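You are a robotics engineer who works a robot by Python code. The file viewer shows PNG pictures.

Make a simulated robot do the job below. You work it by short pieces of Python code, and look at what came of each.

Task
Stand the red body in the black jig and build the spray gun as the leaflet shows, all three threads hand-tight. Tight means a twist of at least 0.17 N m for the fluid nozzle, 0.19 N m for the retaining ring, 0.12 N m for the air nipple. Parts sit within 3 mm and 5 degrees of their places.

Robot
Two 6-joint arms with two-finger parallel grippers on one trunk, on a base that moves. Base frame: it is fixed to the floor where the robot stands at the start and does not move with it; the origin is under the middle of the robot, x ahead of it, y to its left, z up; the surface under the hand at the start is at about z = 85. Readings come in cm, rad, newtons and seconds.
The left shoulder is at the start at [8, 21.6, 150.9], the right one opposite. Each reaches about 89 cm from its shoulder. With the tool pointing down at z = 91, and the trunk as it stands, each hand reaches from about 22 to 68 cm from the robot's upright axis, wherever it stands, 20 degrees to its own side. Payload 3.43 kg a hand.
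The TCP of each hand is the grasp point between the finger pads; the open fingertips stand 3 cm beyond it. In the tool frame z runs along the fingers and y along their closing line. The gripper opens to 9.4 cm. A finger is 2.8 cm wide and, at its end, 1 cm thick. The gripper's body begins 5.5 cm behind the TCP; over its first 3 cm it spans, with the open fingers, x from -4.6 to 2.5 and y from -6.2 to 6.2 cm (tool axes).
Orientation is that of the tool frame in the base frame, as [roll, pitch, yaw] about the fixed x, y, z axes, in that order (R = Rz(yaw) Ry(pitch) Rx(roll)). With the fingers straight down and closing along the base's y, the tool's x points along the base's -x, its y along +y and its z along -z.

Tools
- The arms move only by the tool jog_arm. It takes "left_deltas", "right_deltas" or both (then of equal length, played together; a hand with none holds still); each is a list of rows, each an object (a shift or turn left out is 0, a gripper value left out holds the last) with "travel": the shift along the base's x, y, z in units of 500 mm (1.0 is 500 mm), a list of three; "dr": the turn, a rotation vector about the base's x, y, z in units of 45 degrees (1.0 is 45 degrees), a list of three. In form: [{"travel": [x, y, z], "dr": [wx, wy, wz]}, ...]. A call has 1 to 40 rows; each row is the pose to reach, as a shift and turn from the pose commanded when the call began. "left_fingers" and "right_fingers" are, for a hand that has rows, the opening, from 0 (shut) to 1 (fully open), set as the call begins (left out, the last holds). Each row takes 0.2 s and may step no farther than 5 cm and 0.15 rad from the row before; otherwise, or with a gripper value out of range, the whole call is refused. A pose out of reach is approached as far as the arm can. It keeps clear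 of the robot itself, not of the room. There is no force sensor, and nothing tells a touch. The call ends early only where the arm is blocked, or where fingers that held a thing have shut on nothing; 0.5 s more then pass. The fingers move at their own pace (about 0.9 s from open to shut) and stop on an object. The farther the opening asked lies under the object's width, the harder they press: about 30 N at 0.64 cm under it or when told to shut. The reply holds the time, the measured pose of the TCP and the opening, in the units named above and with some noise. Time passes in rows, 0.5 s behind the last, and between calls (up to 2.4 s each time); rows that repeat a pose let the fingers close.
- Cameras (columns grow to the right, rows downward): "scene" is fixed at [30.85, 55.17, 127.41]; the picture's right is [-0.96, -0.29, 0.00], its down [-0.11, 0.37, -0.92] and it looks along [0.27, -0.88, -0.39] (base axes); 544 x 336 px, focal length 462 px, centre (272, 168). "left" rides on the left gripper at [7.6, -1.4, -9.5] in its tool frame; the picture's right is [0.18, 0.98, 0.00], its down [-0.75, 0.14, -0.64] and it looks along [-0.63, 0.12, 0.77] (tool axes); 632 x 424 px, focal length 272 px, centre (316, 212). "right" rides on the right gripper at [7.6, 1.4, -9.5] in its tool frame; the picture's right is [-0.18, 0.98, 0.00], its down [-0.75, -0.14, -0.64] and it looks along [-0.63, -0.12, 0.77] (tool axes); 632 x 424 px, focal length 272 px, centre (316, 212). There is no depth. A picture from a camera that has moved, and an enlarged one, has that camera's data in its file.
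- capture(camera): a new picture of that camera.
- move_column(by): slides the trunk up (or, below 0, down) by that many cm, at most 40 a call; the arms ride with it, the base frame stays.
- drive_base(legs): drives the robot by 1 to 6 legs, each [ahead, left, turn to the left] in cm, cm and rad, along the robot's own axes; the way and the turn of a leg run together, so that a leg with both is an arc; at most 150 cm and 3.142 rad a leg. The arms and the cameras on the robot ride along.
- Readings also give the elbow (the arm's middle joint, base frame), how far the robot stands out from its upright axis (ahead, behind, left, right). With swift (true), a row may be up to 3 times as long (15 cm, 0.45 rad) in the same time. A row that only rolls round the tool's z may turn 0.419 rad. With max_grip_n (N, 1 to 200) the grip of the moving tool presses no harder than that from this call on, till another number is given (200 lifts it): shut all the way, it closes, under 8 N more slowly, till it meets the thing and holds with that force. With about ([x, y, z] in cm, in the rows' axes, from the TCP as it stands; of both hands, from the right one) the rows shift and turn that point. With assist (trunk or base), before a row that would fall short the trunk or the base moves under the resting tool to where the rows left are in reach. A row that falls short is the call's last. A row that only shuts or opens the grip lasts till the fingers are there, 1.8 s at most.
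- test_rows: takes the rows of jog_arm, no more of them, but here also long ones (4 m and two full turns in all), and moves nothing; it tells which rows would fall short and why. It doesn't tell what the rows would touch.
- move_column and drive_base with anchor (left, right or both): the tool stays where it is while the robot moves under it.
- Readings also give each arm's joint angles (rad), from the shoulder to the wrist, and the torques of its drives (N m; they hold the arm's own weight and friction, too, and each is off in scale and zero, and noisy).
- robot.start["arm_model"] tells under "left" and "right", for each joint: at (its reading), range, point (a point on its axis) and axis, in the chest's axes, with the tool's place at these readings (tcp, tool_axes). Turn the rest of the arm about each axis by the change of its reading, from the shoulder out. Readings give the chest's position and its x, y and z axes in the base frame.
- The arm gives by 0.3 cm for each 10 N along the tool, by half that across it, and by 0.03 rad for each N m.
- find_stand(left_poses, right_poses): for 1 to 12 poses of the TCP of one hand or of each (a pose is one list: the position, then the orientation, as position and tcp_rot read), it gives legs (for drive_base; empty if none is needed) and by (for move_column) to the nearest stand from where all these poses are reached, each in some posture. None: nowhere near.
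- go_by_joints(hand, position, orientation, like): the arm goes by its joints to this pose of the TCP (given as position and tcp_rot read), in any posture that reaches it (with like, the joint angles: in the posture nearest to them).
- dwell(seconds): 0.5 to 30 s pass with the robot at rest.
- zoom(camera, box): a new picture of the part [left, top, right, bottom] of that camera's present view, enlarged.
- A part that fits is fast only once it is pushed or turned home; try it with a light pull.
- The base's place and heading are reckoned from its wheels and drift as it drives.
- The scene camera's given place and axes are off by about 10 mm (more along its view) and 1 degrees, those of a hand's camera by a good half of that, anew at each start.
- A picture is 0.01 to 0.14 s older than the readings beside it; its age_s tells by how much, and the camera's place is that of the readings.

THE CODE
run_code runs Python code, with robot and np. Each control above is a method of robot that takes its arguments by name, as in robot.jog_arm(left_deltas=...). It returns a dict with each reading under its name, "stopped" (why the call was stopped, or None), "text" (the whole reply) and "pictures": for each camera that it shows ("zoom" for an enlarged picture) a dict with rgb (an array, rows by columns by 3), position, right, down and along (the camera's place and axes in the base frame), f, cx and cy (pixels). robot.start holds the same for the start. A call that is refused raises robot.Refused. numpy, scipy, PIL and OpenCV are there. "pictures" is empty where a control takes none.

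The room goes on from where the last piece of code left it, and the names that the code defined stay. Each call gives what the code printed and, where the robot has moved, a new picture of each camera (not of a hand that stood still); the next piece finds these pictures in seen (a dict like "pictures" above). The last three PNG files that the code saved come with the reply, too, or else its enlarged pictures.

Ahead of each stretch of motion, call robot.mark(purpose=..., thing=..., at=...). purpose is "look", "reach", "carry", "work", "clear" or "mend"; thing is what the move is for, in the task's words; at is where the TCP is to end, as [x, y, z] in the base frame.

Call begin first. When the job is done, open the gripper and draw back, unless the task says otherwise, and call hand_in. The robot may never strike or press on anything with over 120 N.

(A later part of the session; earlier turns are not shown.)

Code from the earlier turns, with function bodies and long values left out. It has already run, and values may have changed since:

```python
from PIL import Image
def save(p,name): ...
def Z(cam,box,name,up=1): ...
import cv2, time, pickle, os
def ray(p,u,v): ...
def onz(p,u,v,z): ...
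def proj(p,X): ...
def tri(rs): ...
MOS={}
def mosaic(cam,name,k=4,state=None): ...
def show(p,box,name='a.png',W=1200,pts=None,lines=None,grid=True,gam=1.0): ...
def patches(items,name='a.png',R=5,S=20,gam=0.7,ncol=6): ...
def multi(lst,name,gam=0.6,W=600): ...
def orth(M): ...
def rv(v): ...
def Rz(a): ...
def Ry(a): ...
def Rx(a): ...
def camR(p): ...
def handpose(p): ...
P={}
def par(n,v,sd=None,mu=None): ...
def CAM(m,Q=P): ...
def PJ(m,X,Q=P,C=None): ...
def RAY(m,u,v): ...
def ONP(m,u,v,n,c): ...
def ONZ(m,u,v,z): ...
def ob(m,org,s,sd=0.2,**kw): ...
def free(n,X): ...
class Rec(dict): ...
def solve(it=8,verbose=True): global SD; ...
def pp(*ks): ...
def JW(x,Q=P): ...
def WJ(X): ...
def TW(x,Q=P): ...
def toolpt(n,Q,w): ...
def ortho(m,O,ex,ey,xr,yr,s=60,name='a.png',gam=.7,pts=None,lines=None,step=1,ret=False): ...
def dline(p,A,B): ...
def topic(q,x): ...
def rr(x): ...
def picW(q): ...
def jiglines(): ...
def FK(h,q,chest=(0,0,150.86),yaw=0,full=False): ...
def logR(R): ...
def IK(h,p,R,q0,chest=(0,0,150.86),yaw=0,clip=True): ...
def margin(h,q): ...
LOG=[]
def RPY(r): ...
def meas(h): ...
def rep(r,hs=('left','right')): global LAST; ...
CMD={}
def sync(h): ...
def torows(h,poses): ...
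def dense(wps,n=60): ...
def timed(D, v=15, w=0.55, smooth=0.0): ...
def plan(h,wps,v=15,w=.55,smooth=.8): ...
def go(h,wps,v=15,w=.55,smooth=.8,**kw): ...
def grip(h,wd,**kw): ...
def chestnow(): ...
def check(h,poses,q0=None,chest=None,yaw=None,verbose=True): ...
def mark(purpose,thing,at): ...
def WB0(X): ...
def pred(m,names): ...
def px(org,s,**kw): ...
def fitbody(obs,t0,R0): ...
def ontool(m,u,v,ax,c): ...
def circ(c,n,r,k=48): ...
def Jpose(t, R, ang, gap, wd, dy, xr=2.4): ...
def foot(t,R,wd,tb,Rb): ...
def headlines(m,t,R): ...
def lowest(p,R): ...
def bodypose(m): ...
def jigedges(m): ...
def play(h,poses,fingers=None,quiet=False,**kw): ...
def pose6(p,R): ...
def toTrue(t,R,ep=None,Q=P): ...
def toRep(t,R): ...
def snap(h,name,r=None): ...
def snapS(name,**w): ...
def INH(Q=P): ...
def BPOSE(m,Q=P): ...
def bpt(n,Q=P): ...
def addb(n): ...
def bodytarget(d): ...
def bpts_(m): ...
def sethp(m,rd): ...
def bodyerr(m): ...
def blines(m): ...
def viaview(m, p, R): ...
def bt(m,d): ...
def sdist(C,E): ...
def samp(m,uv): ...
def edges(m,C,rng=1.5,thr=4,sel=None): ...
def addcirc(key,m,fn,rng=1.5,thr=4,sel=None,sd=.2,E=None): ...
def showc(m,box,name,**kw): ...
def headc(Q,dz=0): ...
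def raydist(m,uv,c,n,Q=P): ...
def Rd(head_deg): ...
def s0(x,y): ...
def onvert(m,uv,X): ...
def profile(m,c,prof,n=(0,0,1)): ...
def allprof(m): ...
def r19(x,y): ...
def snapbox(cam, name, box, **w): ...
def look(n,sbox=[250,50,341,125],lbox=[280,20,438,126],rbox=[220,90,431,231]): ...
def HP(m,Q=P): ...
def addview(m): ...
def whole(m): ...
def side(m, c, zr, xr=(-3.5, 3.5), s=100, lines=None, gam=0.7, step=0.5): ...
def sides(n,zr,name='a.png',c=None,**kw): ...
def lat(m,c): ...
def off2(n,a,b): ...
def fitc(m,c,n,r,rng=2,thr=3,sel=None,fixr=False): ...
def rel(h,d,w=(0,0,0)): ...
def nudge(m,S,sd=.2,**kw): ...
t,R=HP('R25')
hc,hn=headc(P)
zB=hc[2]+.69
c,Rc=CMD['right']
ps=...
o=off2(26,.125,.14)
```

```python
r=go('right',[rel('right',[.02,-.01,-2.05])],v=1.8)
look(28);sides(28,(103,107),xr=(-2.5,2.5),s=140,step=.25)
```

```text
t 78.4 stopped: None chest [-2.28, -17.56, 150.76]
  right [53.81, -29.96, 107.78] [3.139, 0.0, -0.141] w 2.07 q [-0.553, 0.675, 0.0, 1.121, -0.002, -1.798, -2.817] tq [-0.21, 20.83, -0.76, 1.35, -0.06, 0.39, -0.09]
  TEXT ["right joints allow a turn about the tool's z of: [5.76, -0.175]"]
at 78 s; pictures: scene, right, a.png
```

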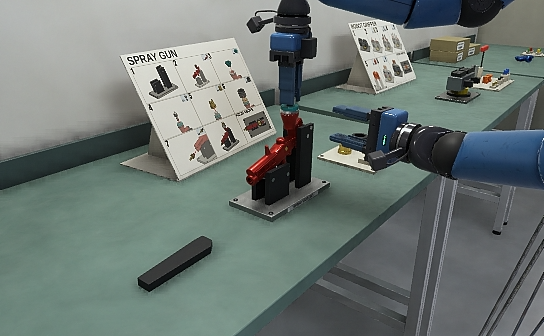

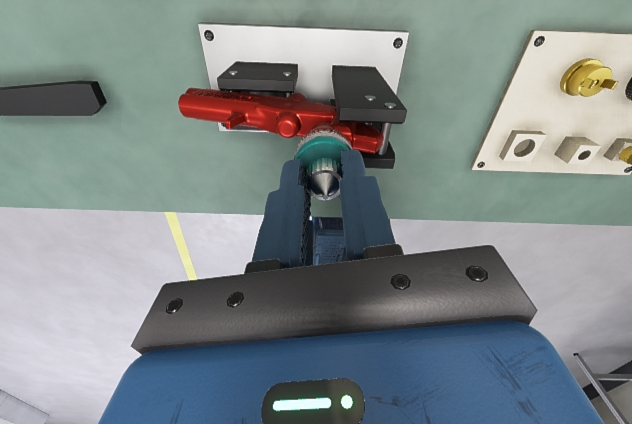

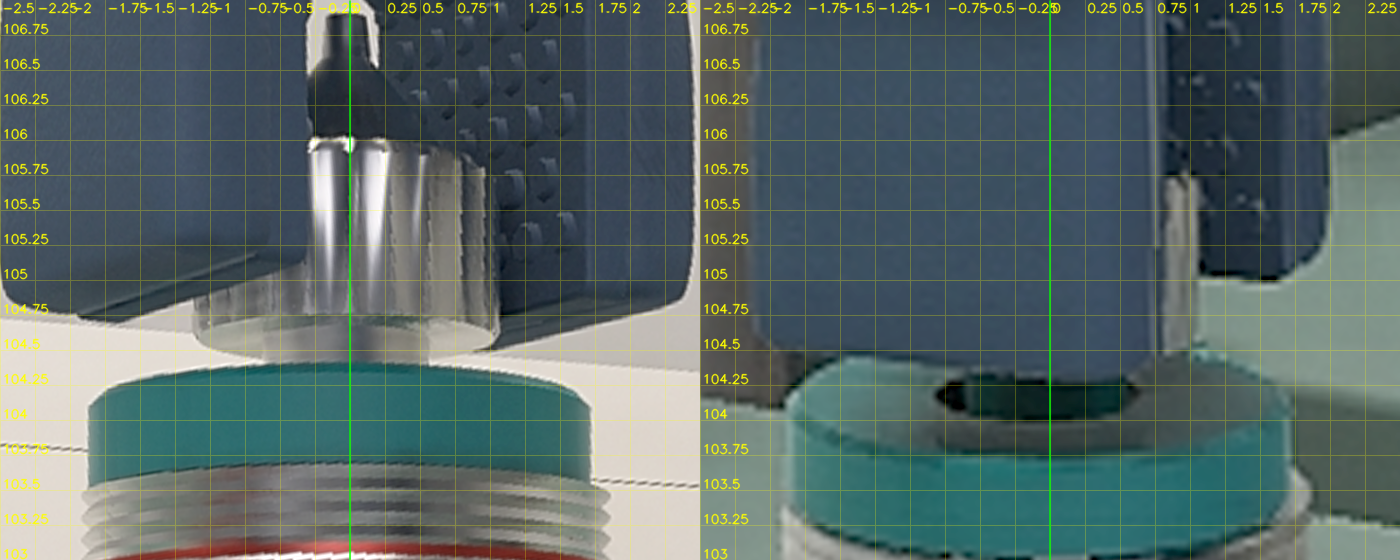

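```python
def roll(h,ang,dz0=0,dz=0,step=.26,fingers=None,pre=0,dxy=(0,0),**kw):
    # turn about the tool's z by ang (positive = tightening), first shifting by dz0, feeding dz on the way
    c,R=CMD[h];ax=np.array([0,0,-1.]);n=int(np.ceil(abs(ang)/step))+2
    v=np.ones(n);v[[0,-1]]=.35;v[[1,-2]]=.75;s=np.cumsum(v)/v.sum()
    rows=[dict(travel=[0,0,dz0/50*(i+1)/pre]) for i in range(pre)]+[dict(travel=[float(dxy[0]*u/50),float(dxy[1]*u/50),float(dz0+dz*u)/50],dr=[float(x) for x in ax*ang*u/(np.pi/4)]) for u in s]
    a={h+'_deltas':rows}
    tr=robot.test_rows(**a)['text']
    if 'every row is in reach' not in tr: raise RuntimeError(tr)
    if fingers is not None: a[h+'_fingers']=fingers/9.4
    r=robot.jog_arm(**a,**kw);CMD[h]=(c+[dxy[0],dxy[1],dz0+dz],rv(ax*ang)@R);rep(r,(h,))
    if r['stopped'] or 'out of reach' in r['text']: sync(h);raise RuntimeError('short')
    return r
mark('work','fluid nozzle',rel('right',[0,0,-.35])[0])
r=roll('right',5.65,dz0=-.13,dz=-.18,pre=1)
look(29);sides(29,(103,107),xr=(-2.5,2.5),s=140,step=.5)
```

```text
t 83.8 stopped: None chest [-2.31, -17.53, 150.75]
  right [53.8, -30.03, 107.7] [3.142, -0.006, 0.497] w 2.07 q [-0.553, 0.67, 0.0, 1.124, 0.0, -1.791, 2.831] tq [0.11, 19.62, -0.82, 1.47, 0.01, 0.54, -0.04]
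  TEXT ["right joints allow a turn about the tool's z of: [0.175, -5.76]"]
at 84 s; pictures: scene, right, a.png
```

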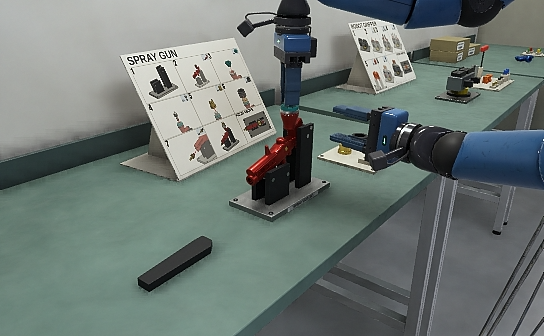

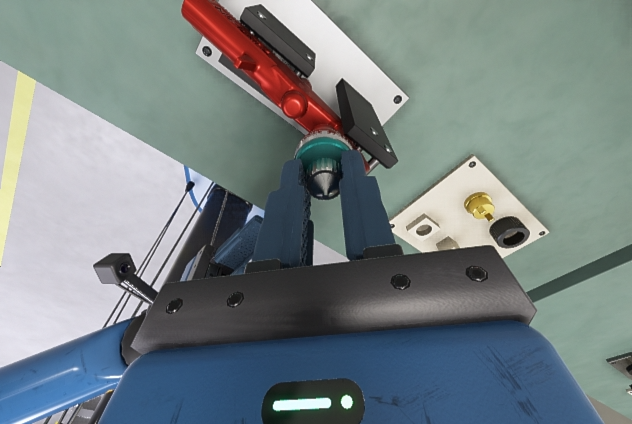

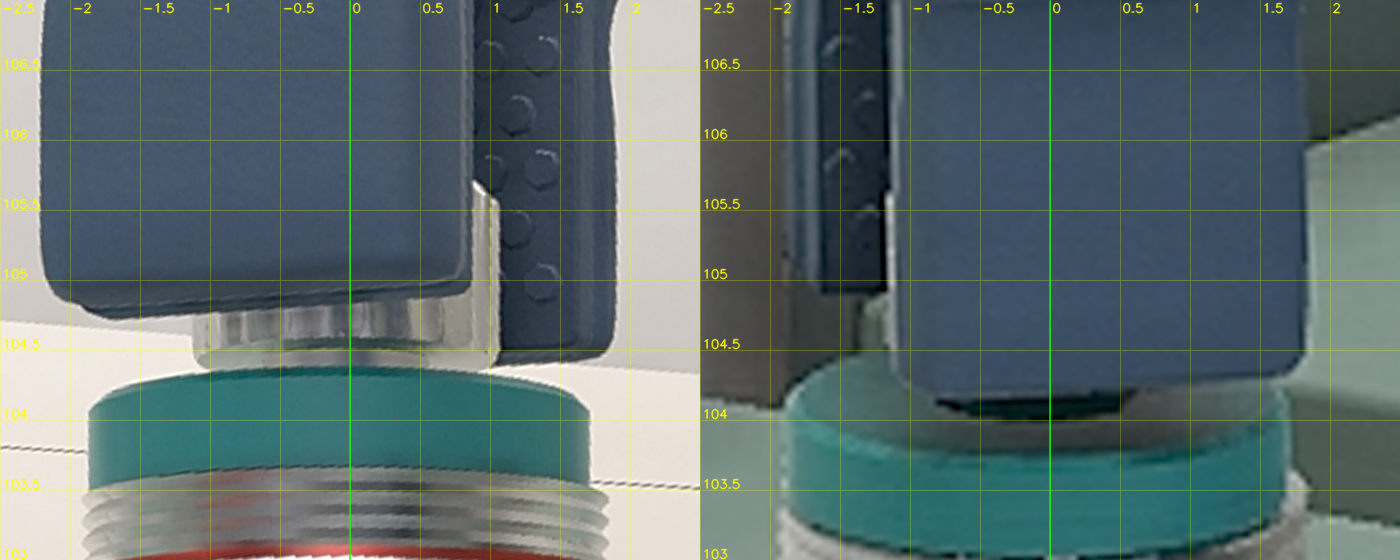

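```python
grip('right',2.9)
roll('right',-5.7,dz=.14,step=.38)
grip('right',0)
r=roll('right',5.7,dz=-.16)
look(30);sides(30,(103,107),xr=(-2.5,2.5),s=140,step=.5)
```

```text
t 84.5 stopped: None chest [-2.1, -17.6, 150.89]
  right [53.95, -30.06, 107.4] [3.142, -0.006, 0.495] w 2.95 q [-0.553, 0.668, 0.0, 1.122, 0.0, -1.785, 2.831] tq [0.18, 21.25, -0.86, 2.34, -0.09, 0.11, -0.1]
  TEXT ["right joints allow a turn about the tool's z of: [0.175, -5.76]"]
t 88.4 stopped: None chest [-2.16, -17.53, 150.7]
  right [53.96, -30.05, 107.62] [3.14, -0.005, -0.082] w 2.95 q [-0.555, 0.672, 0.0, 1.119, -0.003, -1.785, -2.873] tq [-0.17, 22.0, -0.89, 2.03, -0.17, 0.01, -0.04]
  TEXT ["right joints allow a turn about the tool's z of: [5.76, 0.0]"]
t 89.3 stopped: None chest [-2.18, -17.54, 150.7]
  right [53.94, -30.11, 107.51] [3.14, -0.004, -0.091] w 2.07 q [-0.553, 0.674, 0.0, 1.114, -0.002, -1.785, -2.866] tq [0.35, 21.62, -0.8, 2.19, 0.05, 0.39, -0.15]
  TEXT ["right joints allow a turn about the tool's z of: [5.76, 0.0]"]
t 95.0 stopped: None chest [-2.14, -17.5, 150.7]
  right [53.86, -29.99, 107.33] [3.136, -0.004, 0.492] w 2.07 q [-0.555, 0.668, 0.0, 1.121, -0.003, -1.784, 2.836] tq [0.78, 20.1, -0.82, 2.05, -0.19, -0.49, -0.16]
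  TEXT ["right joints allow a turn about the tool's z of: [0.175, -5.76]"]
at 95 s; pictures: scene, a.png
```

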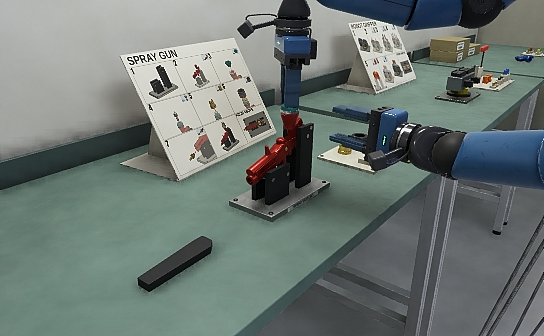

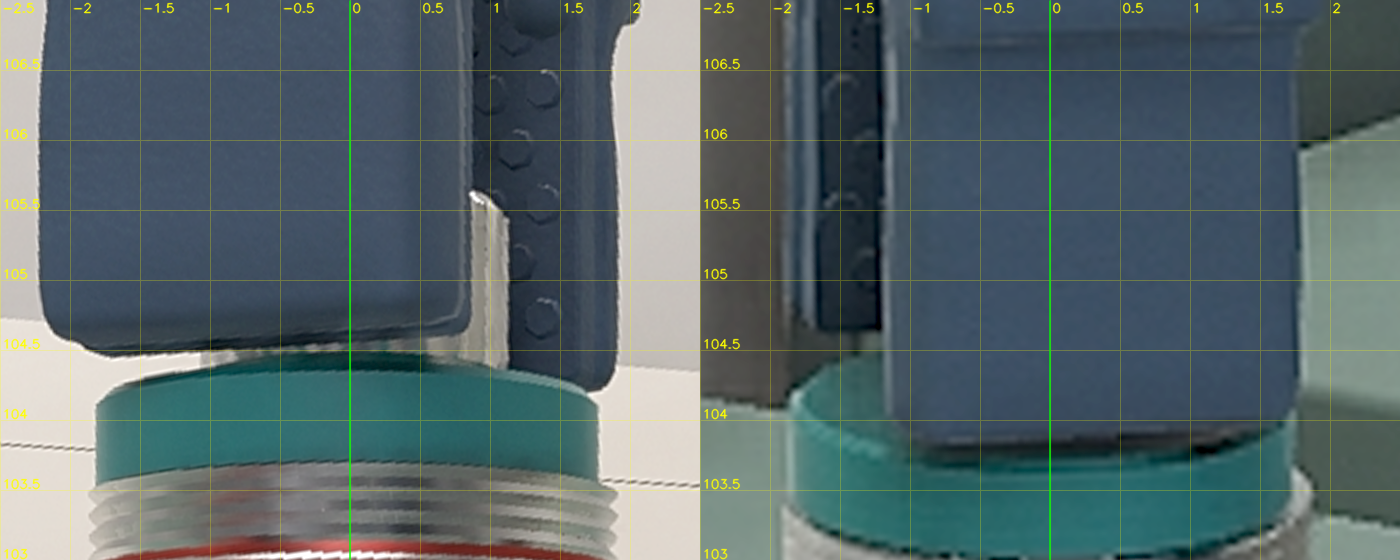

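```python
grip('right',2.9)
roll('right',-5.7,dz=.24,step=.38)
grip('right',0)
look(31)
r=roll('right',5.7,dz=-.16)
look(32);sides(31,(103,107),xr=(-2.5,2.5),s=140,step=.5,name='b.png');sides(32,(103,107),xr=(-2.5,2.5),s=140,step=.5)
multi([('R31',[295,150,355,210]),('R32',[295,150,355,210])],'c.png',gam=.6)
```

```text
t 96.7 stopped: None chest [-2.15, -17.53, 150.7]
  right [53.93, -30.02, 107.37] [3.136, -0.004, 0.492] w 2.86 q [-0.553, 0.67, 0.0, 1.121, -0.003, -1.784, 2.834] tq [0.21, 21.83, -0.83, 1.75, -0.11, 0.17, -0.09]
  TEXT ["right joints allow a turn about the tool's z of: [0.175, -5.76]"]
t 100.5 stopped: None chest [-2.16, -17.53, 150.7]
  right [53.82, -30.14, 107.66] [3.14, -0.004, -0.084] w 2.86 q [-0.553, 0.674, 0.0, 1.117, -0.003, -1.789, -2.873] tq [0.14, 22.3, -0.81, 1.81, -0.11, 0.2, -0.04]
  TEXT ["right joints allow a turn about the tool's z of: [5.76, 0.0]"]
t 101.7 stopped: None chest [-2.17, -17.53, 150.7]
  right [53.81, -30.02, 107.75] [3.139, -0.004, -0.094] w 2.13 q [-0.555, 0.672, 0.0, 1.122, -0.003, -1.791, -2.862] tq [-0.19, 21.03, -0.81, 2.33, 0.01, 0.29, -0.13]
  TEXT ["right joints allow a turn about the tool's z of: [5.76, 0.0]"]
t 106.9 stopped: None chest [-2.19, -17.51, 150.71]
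  right [53.95, -29.82, 107.6] [3.136, 0.003, 0.489] w 2.13 q [-0.555, 0.677, 0.0, 1.108, -0.005, -1.785, 2.836] tq [-0.16, 20.49, -0.76, 1.89, -0.05, -0.15, -0.05]
  TEXT ["right joints allow a turn about the tool's z of: [0.175, -5.76]"]
t.png origin (295, 150) scale 10.0
t.png origin (295, 150) scale 10.0
at 107 s; pictures: scene, b.png, a.png, c.png
```

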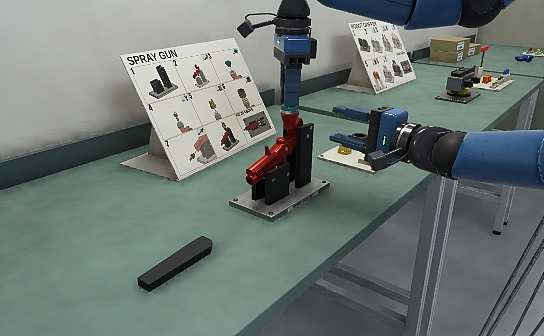

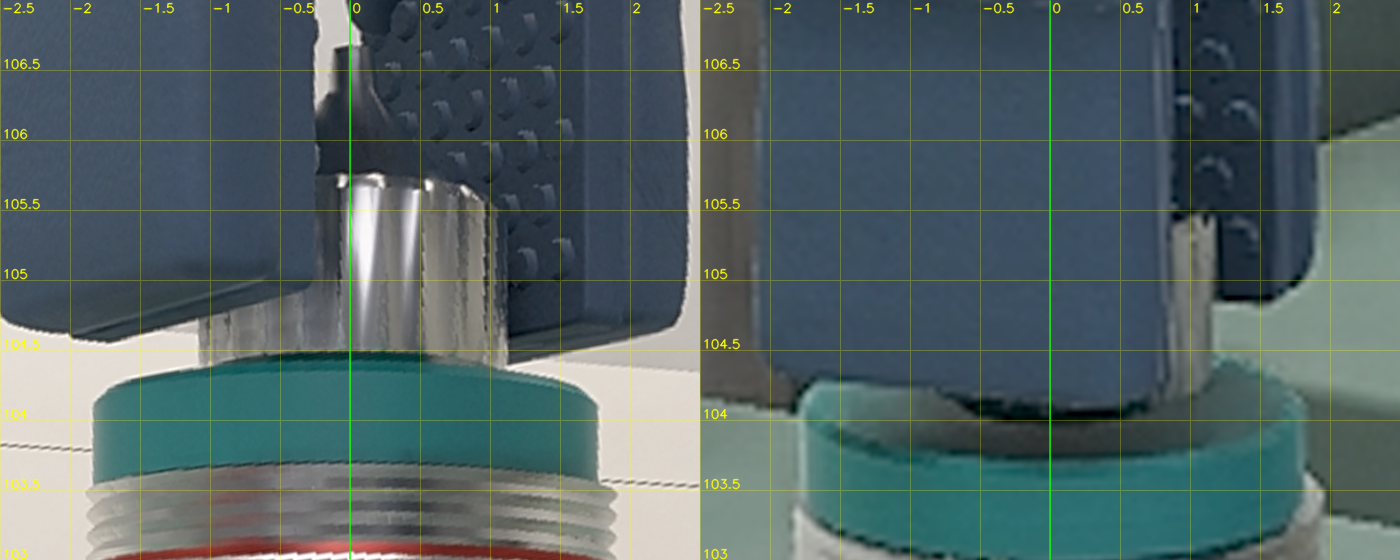

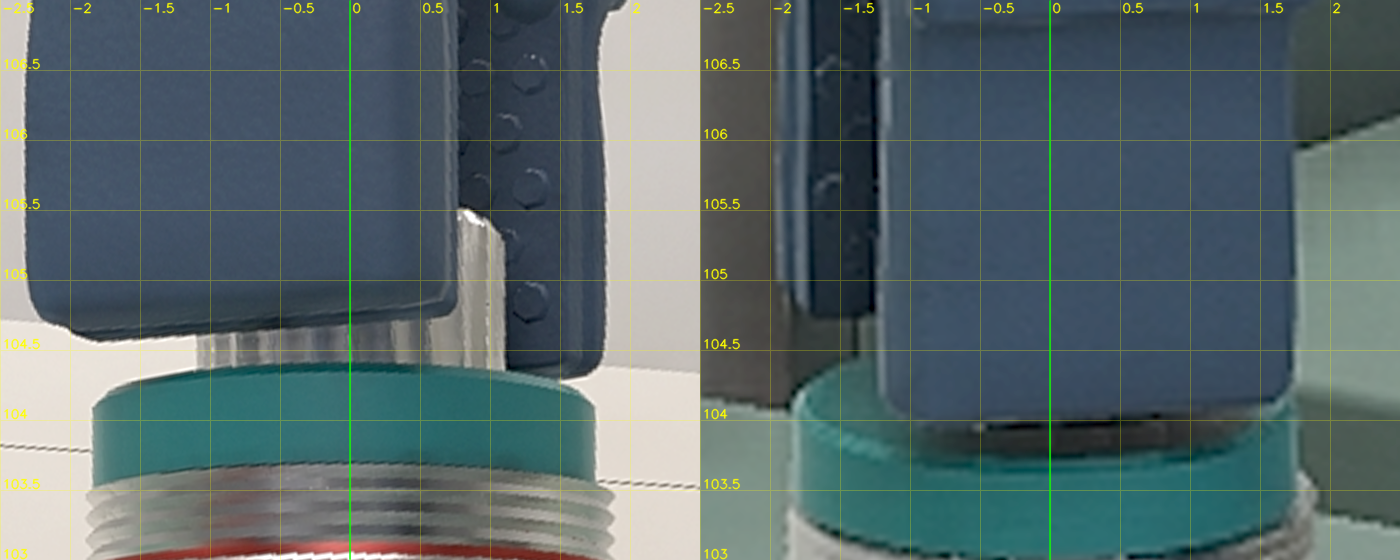

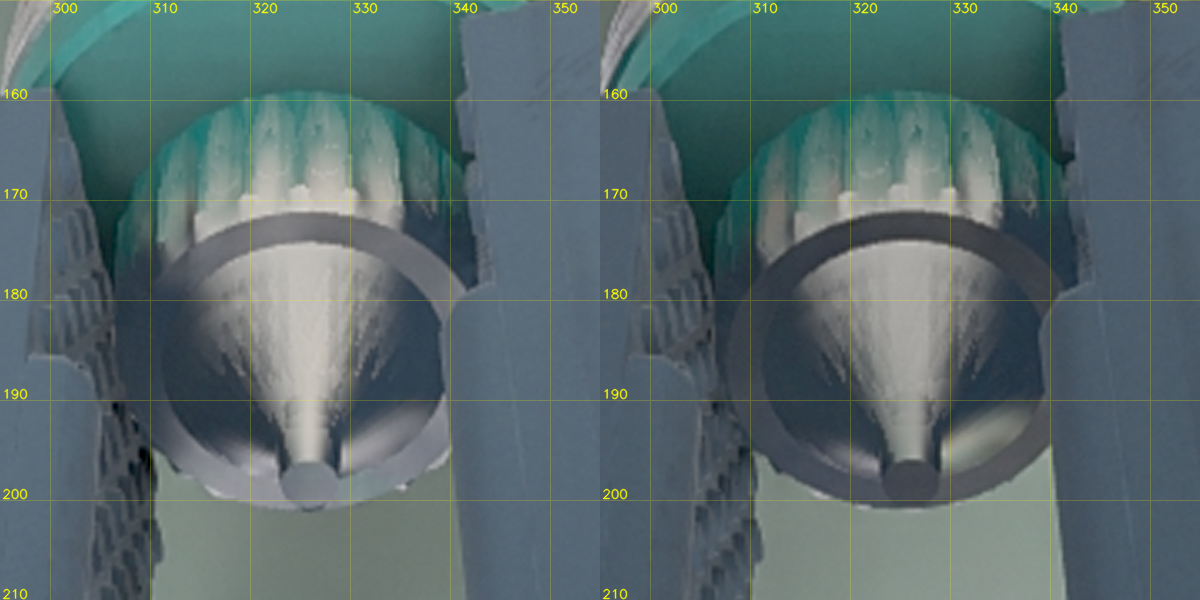

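```python
grip('right',2.9)
roll('right',-4.2,dz=.06,step=.38)
grip('right',0)
look(33)
tq=lambda:LAST['right_joint torques'][6]+.09
for i in range(4):
    r=roll('right',.8,dz=-.015,step=.2);snapbox('right','R34_%d'%i,[272,145,378,216])
    if tq()>.12: break
look(34);sides(34,(103,107),xr=(-2.5,2.5),s=140,step=.5)
multi([(m,[295,150,355,210]) for m in['R33']+['R34_%d'%j for j in range(i+1)]][-3:],'c.png',gam=.6,W=500)
```

```text
t 107.7 stopped: None chest [-2.15, -17.53, 150.7]
  right [53.96, -29.82, 107.55] [3.136, 0.003, 0.489] w 2.9 q [-0.555, 0.677, 0.0, 1.108, -0.005, -1.785, 2.838] tq [0.18, 22.39, -0.79, 2.39, -0.07, 0.04, -0.14]
  TEXT ["right joints allow a turn about the tool's z of: [0.175, -5.76]"]
t 111.0 stopped: None chest [-2.16, -17.53, 150.7]
  right [53.98, -29.98, 107.62] [3.134, -0.001, -1.583] w 2.9 q [-0.553, 0.681, 0.0, 1.105, 0.0, -1.792, -1.37] tq [0.07, 22.34, -0.65, 2.24, -0.1, -0.07, -0.13]
  TEXT ["right joints allow a turn about the tool's z of: [4.363, -1.571]"]
t 111.9 stopped: None chest [-2.18, -17.52, 150.7]
  right [53.95, -30.01, 107.58] [3.134, 0.0, -1.59] w 2.08 q [-0.553, 0.681, 0.0, 1.103, 0.0, -1.791, -1.367] tq [0.22, 22.04, -0.82, 1.99, -0.06, 0.18, -0.05]
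  TEXT ["right joints allow a turn about the tool's z of: [4.363, -1.571]"]
t 113.5 stopped: None chest [-2.18, -17.58, 150.7]
  right [53.84, -29.87, 107.59] [3.141, -0.002, -2.394] w 2.08 q [-0.555, 0.674, 0.0, 1.115, -0.002, -1.791, -0.564] tq [-1.45, 21.35, -0.84, 1.8, 0.09, 0.14, -0.07]
  TEXT ["right joints allow a turn about the tool's z of: [3.491, -2.443]"]
t 114.9 stopped: None chest [-2.18, -17.58, 150.7]
  right [53.86, -29.9, 107.58] [-3.141, -0.002, 3.096] w 2.08 q [-0.555, 0.675, 0.0, 1.112, -0.002, -1.791, 0.23] tq [-1.91, 21.42, -0.97, 1.82, 0.28, 0.28, -0.12]
  TEXT ["right joints allow a turn about the tool's z of: [2.618, -3.142]"]
t 116.5 stopped: None chest [-2.17, -17.53, 150.7]
  right [53.82, -29.96, 107.49] [3.141, 0.001, 2.293] w 2.08 q [-0.553, 0.672, 0.0, 1.119, 0.0, -1.789, 1.033] tq [-0.96, 21.56, -0.82, 2.38, 0.03, 0.24, 0.13]
  TEXT ["right joints allow a turn about the tool's z of: [1.92, -4.014]"]
t.png origin (295, 150) scale 8.333
t.png origin (295, 150) scale 8.333
t.png origin (295, 150) scale 8.333
at 116 s; pictures: scene, right, a.png, c.png
```

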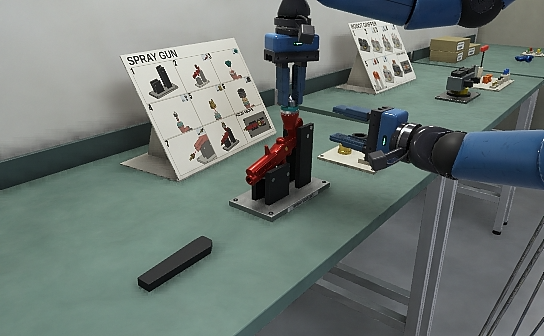

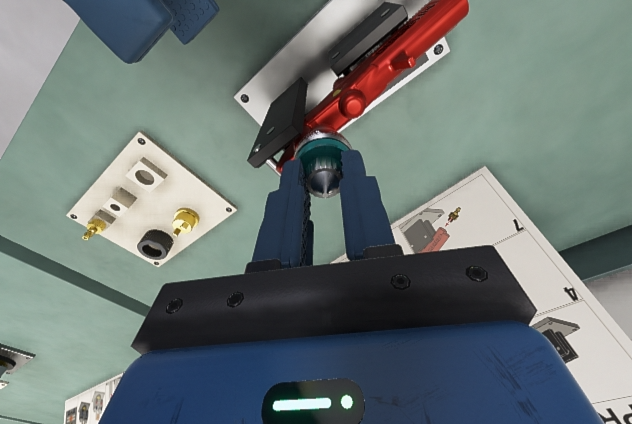

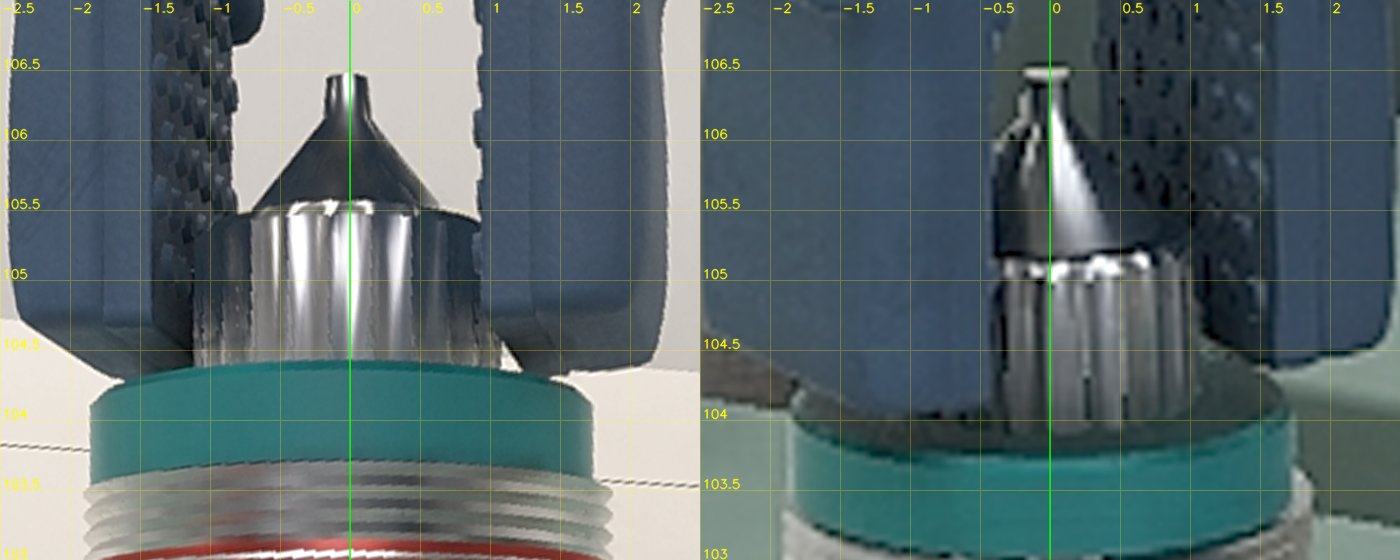

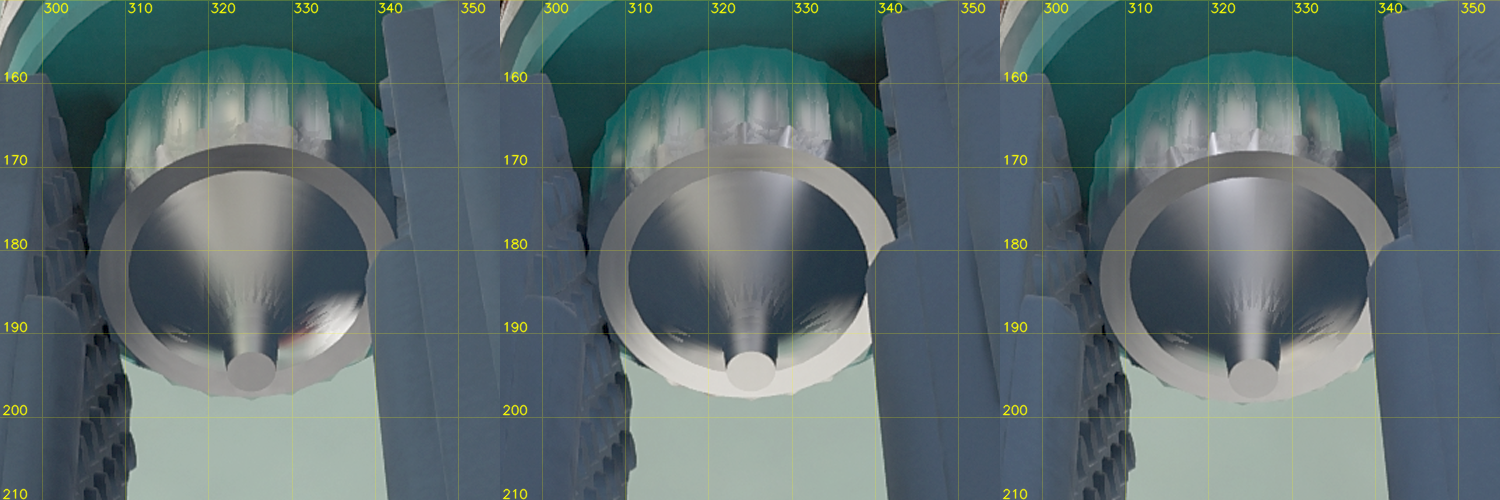

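```python
r=roll('right',.4,step=.1,fingers=0,pre=2,max_grip_n=28)
look(35)
base7=np.mean([l['right_joint torques'][6] for l in LOG[:-2]]);print('baseline',base7,np.std([l['right_joint torques'][6] for l in LOG[:-2]]),'now',LAST['right_joint torques'][6]-base7)
multi([(m,[295,150,355,210]) for m in['R34','R35']],'c.png',gam=.6,W=600);sides(35,(103,107),xr=(-2.5,2.5),s=140,step=.5)
```

```text
t 118.3 stopped: None chest [-2.15, -17.5, 150.7]
  right [53.91, -29.91, 107.47] [-3.138, -0.001, 1.898] w 2.08 q [-0.553, 0.679, 0.0, 1.105, 0.002, -1.787, 1.429] tq [-0.01, 22.09, -0.89, 1.98, -0.04, 0.25, 0.09]
  TEXT ["right joints allow a turn about the tool's z of: [1.571, -4.363]"]
baseline -0.08938775510204082 0.030599997550040326 now 0.1793877551020408
t.png origin (295, 150) scale 10.0
t.png origin (295, 150) scale 10.0
at 118 s; pictures: scene, right, c.png, a.png
```

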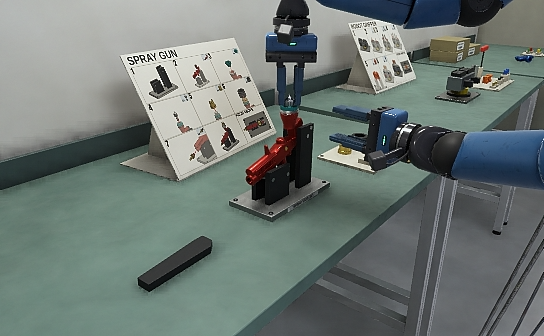

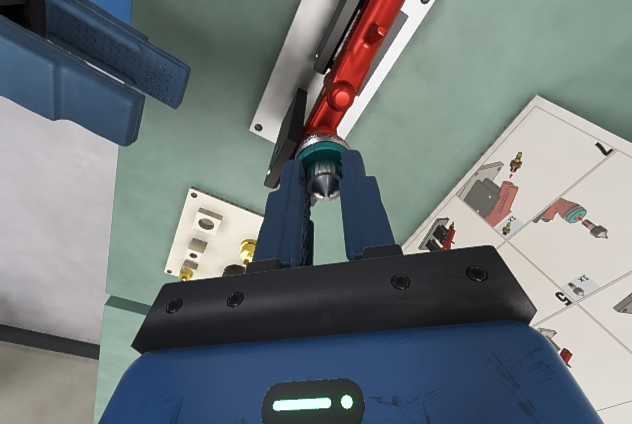

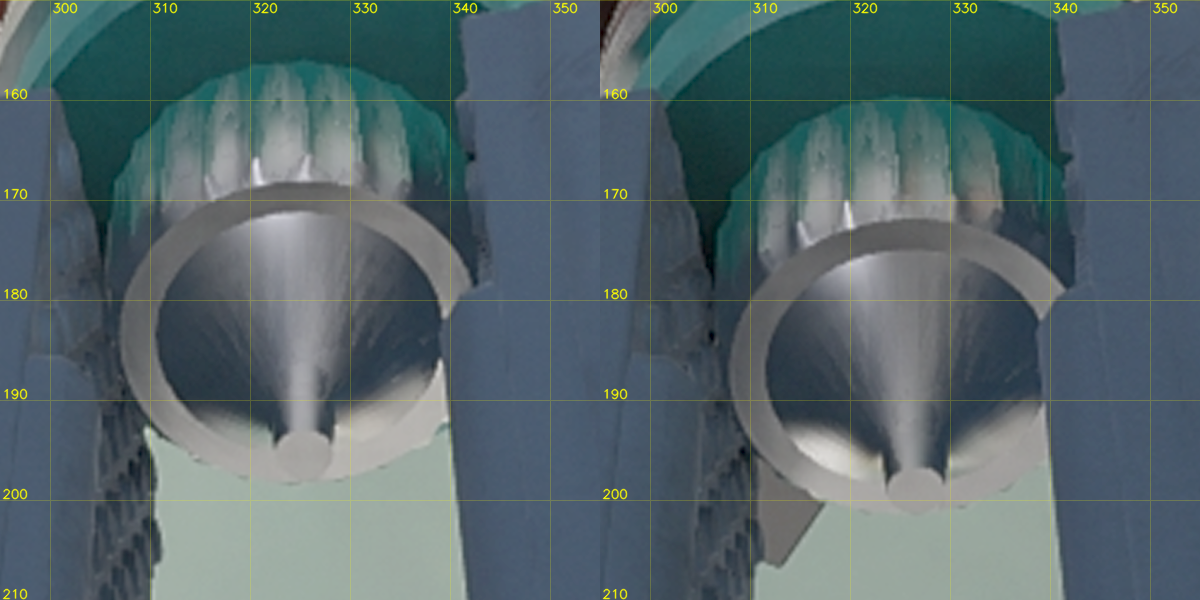

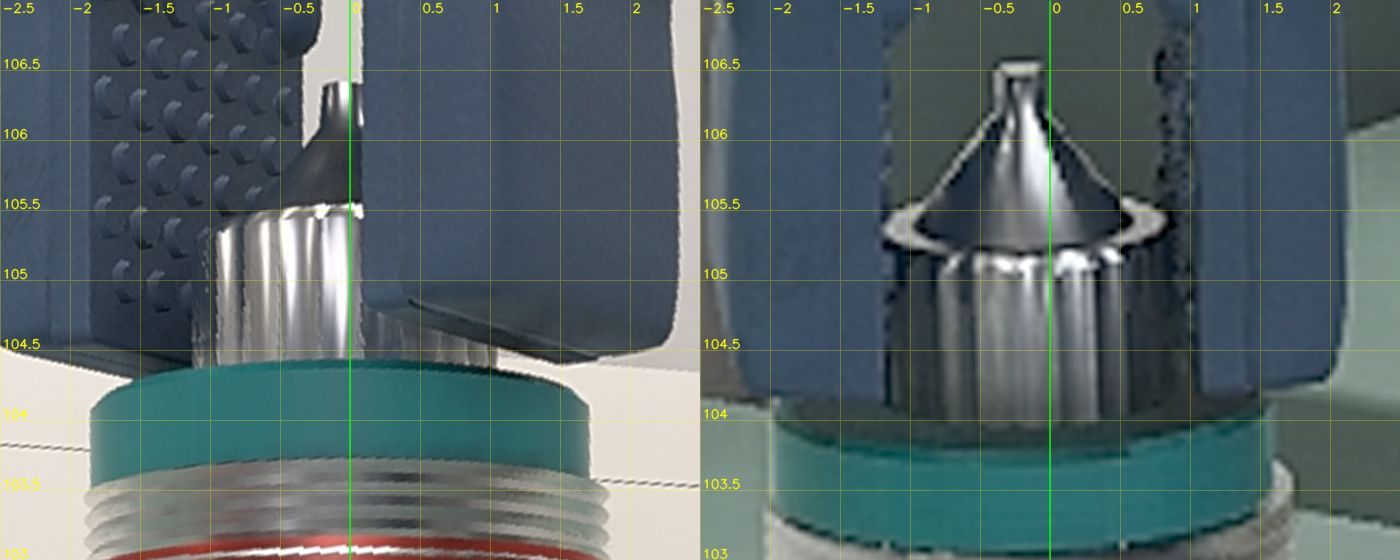

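```python
def hold(n,h='right'):
    T=[]
    for i in range(n):
        r=robot.dwell(seconds=.5);T.append(r[h+'_joint torques']);print(r['clock'],r[h+'_joint torques'],r[h+'_grip_width'],r[h+'_joint angles'][6])
    global LAST;LAST=r;return np.mean(T,0)
print(hold(3)[6]-base7)
```

```text
118.8 [0.38, 21.51, -0.83, 2.02, -0.07, 0.16, 0.05] 2.08 1.431
119.3 [0.75, 21.27, -0.81, 1.84, -0.11, 0.09, -0.02] 2.08 1.431
119.8 [0.63, 21.12, -0.94, 2.08, -0.23, 0.11, 0.02] 2.08 1.431
0.10605442176870748
at 120 s; pictures: scene
```

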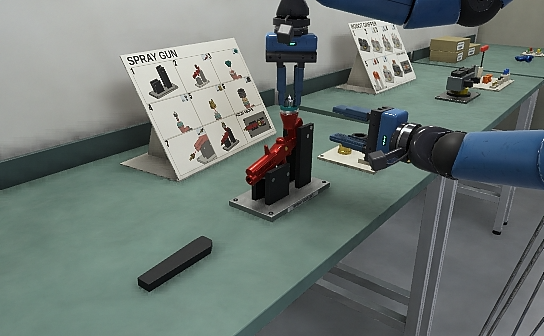

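```python
grip('right',2.7,max_grip_n=200)
look(36)
grip('right',0)
look(37)
def rollc(h,ang,n,dz=0,**kw):
    c,R=CMD[h];return play(h,[(c+[0,0,dz*u],rv([0,0,-ang*u])@R) for u in np.linspace(0,1,n+1)[1:]],**kw)
r=rollc('right',.3,6)
look(38)
multi([(m,[295,150,355,210]) for m in['R36','R37','R38']],'c.png',gam=.6,W=500)
Image.fromarray(np.vstack([np.hstack([side(m+str(n),hc,(103,107),xr=(-2,2),s=125) for n in(36,37,38)]) for m in 'LS'])).save('a.png')
```

```text
t 121.0 stopped: None chest [-2.17, -17.52, 150.7]
  right [53.98, -29.94, 107.47] [3.136, -0.001, 1.896] w 2.67 q [-0.553, 0.67, 0.0, 1.119, 0.002, -1.785, 1.429] tq [0.31, 22.53, -0.72, 1.67, -0.07, 0.18, -0.12]
  TEXT ["right joints allow a turn about the tool's z of: [1.571, -4.363]"]
t 121.7 stopped: None chest [-2.15, -17.53, 150.7]
  right [54.01, -29.93, 107.44] [3.136, -0.003, 1.898] w 2.06 q [-0.553, 0.672, 0.0, 1.119, 0.002, -1.784, 1.428] tq [0.49, 21.74, -0.76, 2.5, -0.04, 0.1, -0.01]
  TEXT ["right joints allow a turn about the tool's z of: [1.571, -4.363]"]
t 123.3 stopped: None chest [-2.14, -17.51, 150.7]
  right [53.99, -30.04, 107.56] [3.14, -0.001, 1.598] w 2.06 q [-0.552, 0.675, 0.0, 1.112, 0.002, -1.787, 1.726] tq [0.16, 23.01, -1.13, 2.58, -0.14, 0.08, 0.14]
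  TEXT ["right joints allow a turn about the tool's z of: [1.222, -4.712]"]
t.png origin (295, 150) scale 8.333
t.png origin (295, 150) scale 8.333
t.png origin (295, 150) scale 8.333
at 123 s; pictures: scene, right, c.png, a.png
```

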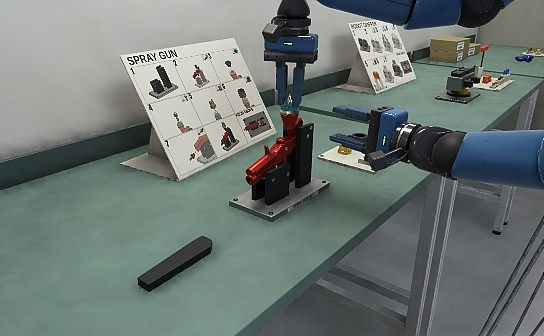

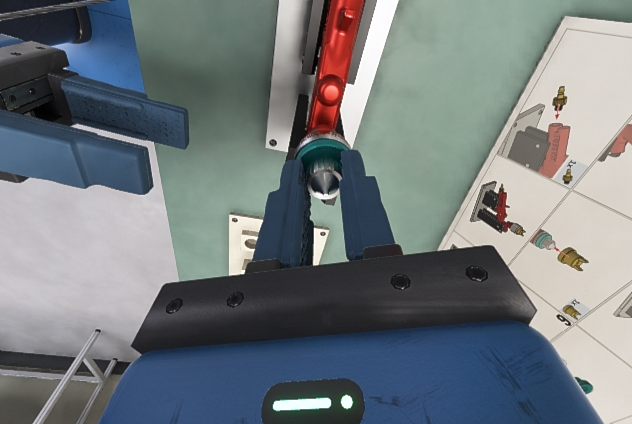

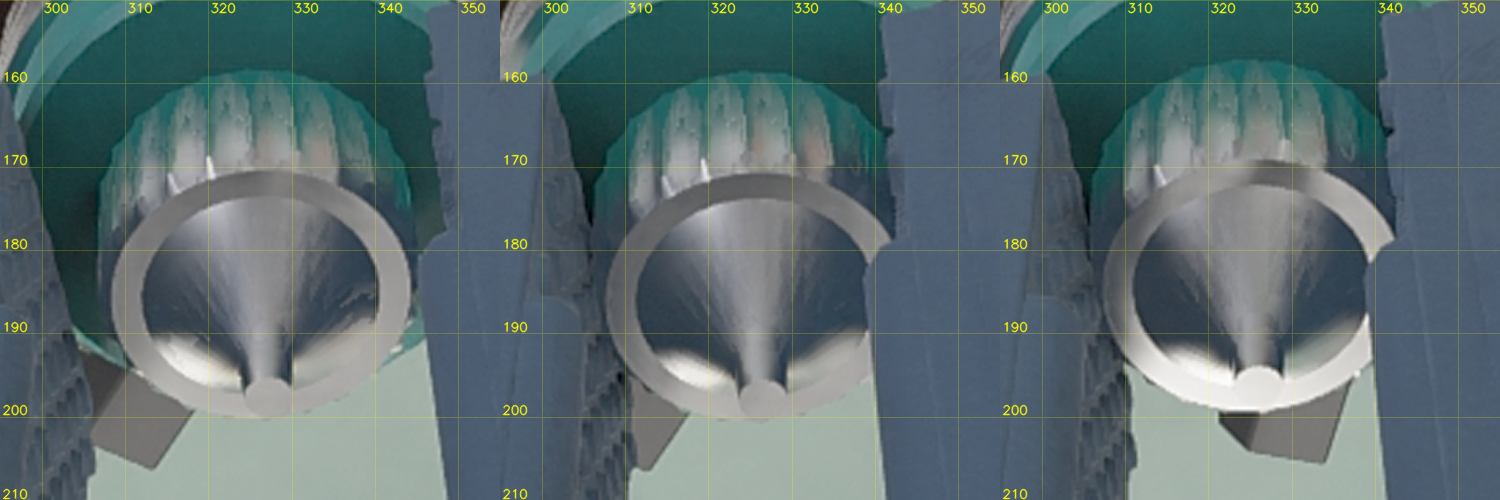

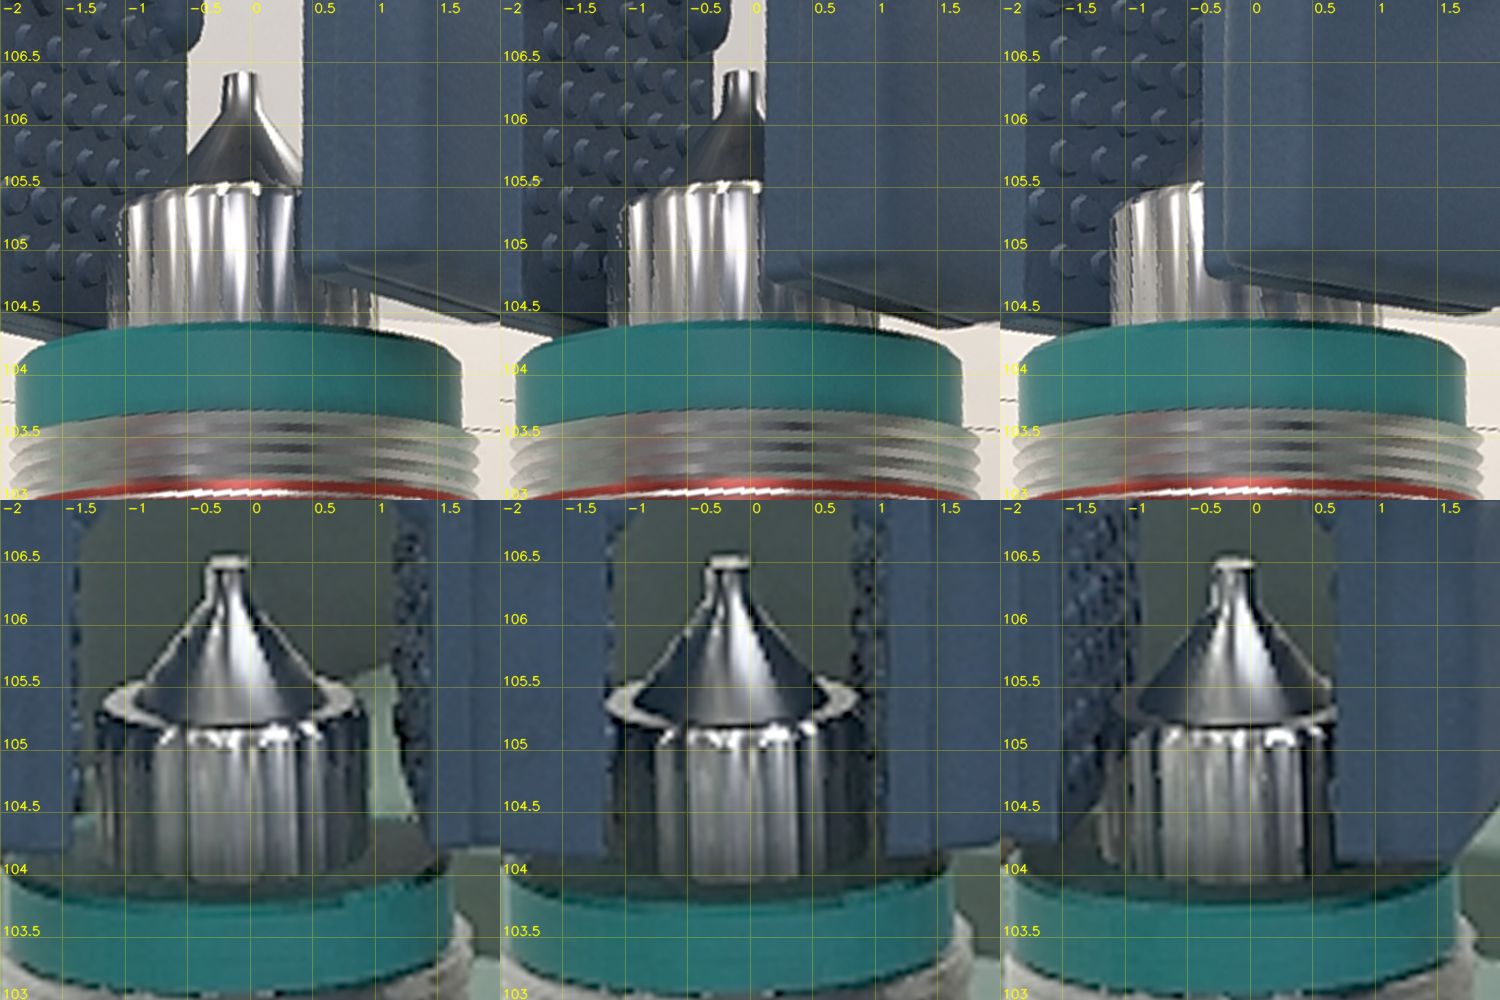

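```python
snapbox('scene','Sx',[230,100,321,156]);p=MOS['Sx']
src=(np.array([[220+190/8.333,110+75/8.333],[220+366/8.333,110+10/8.333],[220+432/8.333,110+153/8.333],[220+260/8.333,110+232/8.333]])-p['off'])*p['k']-.5
M=cv2.getPerspectiveTransform(src.astype(np.float32),np.float32([[200,30],[1245,30],[1245,575],[200,575]]))
Image.fromarray(cv2.warpPerspective(p['img'],M,(1300,610),flags=cv2.INTER_CUBIC)).save('a.png')
ch=P['p_caphole'];RJ=Rz(P['jig'][2])
Image.fromarray(np.hstack([ortho(m,ch,RJ[:,0],RJ[:,1],(-2.5,2.5),(-2.5,2.5),s=100,ret=True) for m in('R19','R21','R25')])).save('b.png')
```

```text
at 123 s; pictures: a.png, b.png
```

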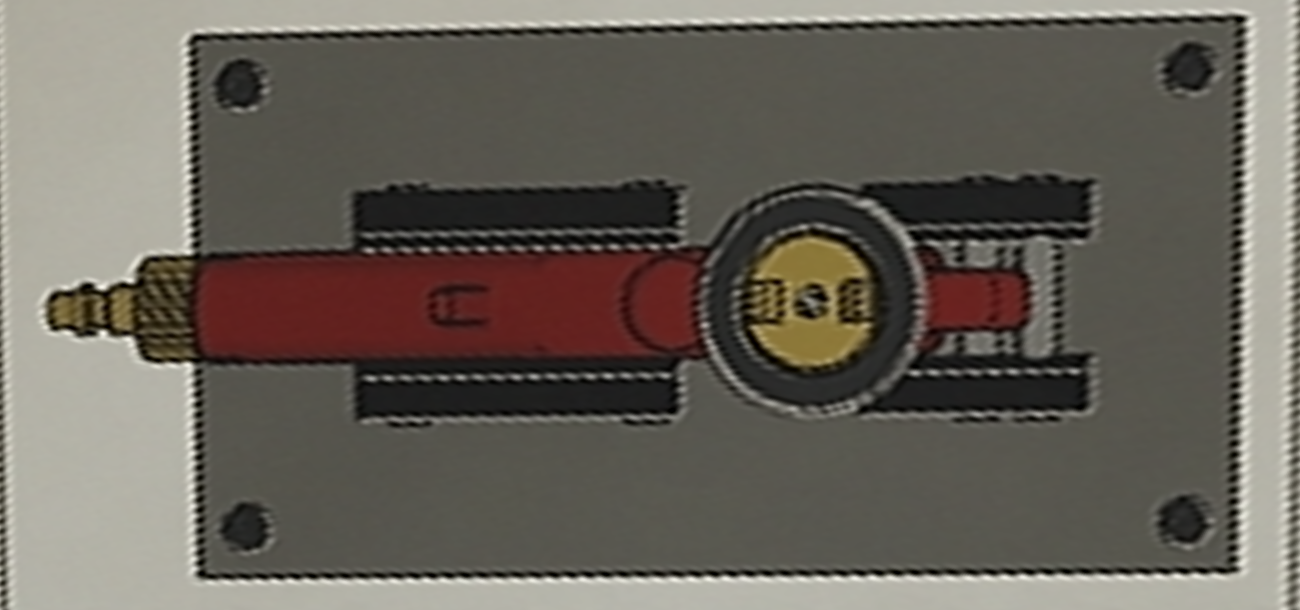

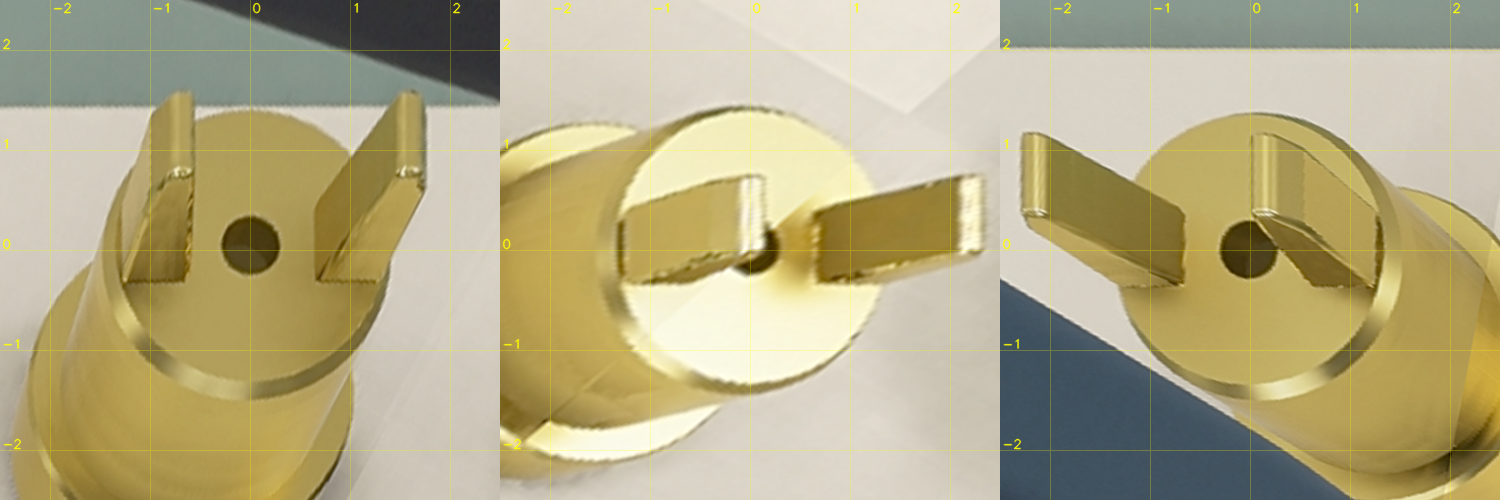

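```python
zT=P['zt'][0]+P['tp'][2];pC=np.r_[ch[:2],zT+3.98]
mark('clear','fluid nozzle',rel('right',[0,0,3])[0])
grip('right',4.0)
mark('reach','air cap',pC)
c,Rc=CMD['right']
ps=plan('right',[(c+[0,0,3.8],Rc),((50,-42,108),Rd(115)),toRep(pC+[0,-.05,4],Rd(141))],v=14,w=.6,smooth=.3);check('right',ps)
r=play('right',ps)
snap('right','R39');snapS('S39',R='R39',L='L18');snapbox('left','L39',[280,20,438,126]);MOS['L39']['same']='L18';P.pop('h_L39')
show('R39',[270,110,380,200],'b.png',gam=.8,lines=profile('R39',ch,[(0,.28),(0,1.33)]))
sides(39,(102,107),xr=(-2.5,2.5),s=140)
multi([('S18',[240,90,320,190]),('S39',[240,90,320,190])],'c.png',gam=.7,W=720)
```

```text
t 124.1 stopped: None chest [-2.2, -17.55, 150.71]
  right [53.9, -30.14, 107.58] [3.141, -0.001, 1.596] w 3.95 q [-0.552, 0.674, 0.0, 1.115, 0.002, -1.791, 1.728] tq [0.11, 22.51, -1.0, 1.84, -0.03, 0.09, -0.03]
  TEXT ["right joints allow a turn about the tool's z of: [1.222, -4.712]"]
rows 17 max err 0.0 min margin 0.09 max step 0.13 end [-0.04   0.462  0.     1.044  0.    -1.506  0.352]
t 127.9 stopped: None chest [-2.14, -17.54, 150.7]
  right [45.84, -56.97, 93.71] [3.137, -0.003, 2.458] w 3.95 q [-0.038, 0.466, 0.0, 1.04, 0.005, -1.508, 0.354] tq [0.41, 18.7, -1.06, 1.95, -0.16, 0.12, -0.09]
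  TEXT ["right joints allow a turn about the tool's z of: [2.618, -3.316]"]
b.png origin (270, 110) scale 10.909
t.png origin (240, 90) scale 9.0
t.png origin (240, 90) scale 9.0
at 128 s; pictures: scene, right, b.png, a.png, c.png
```

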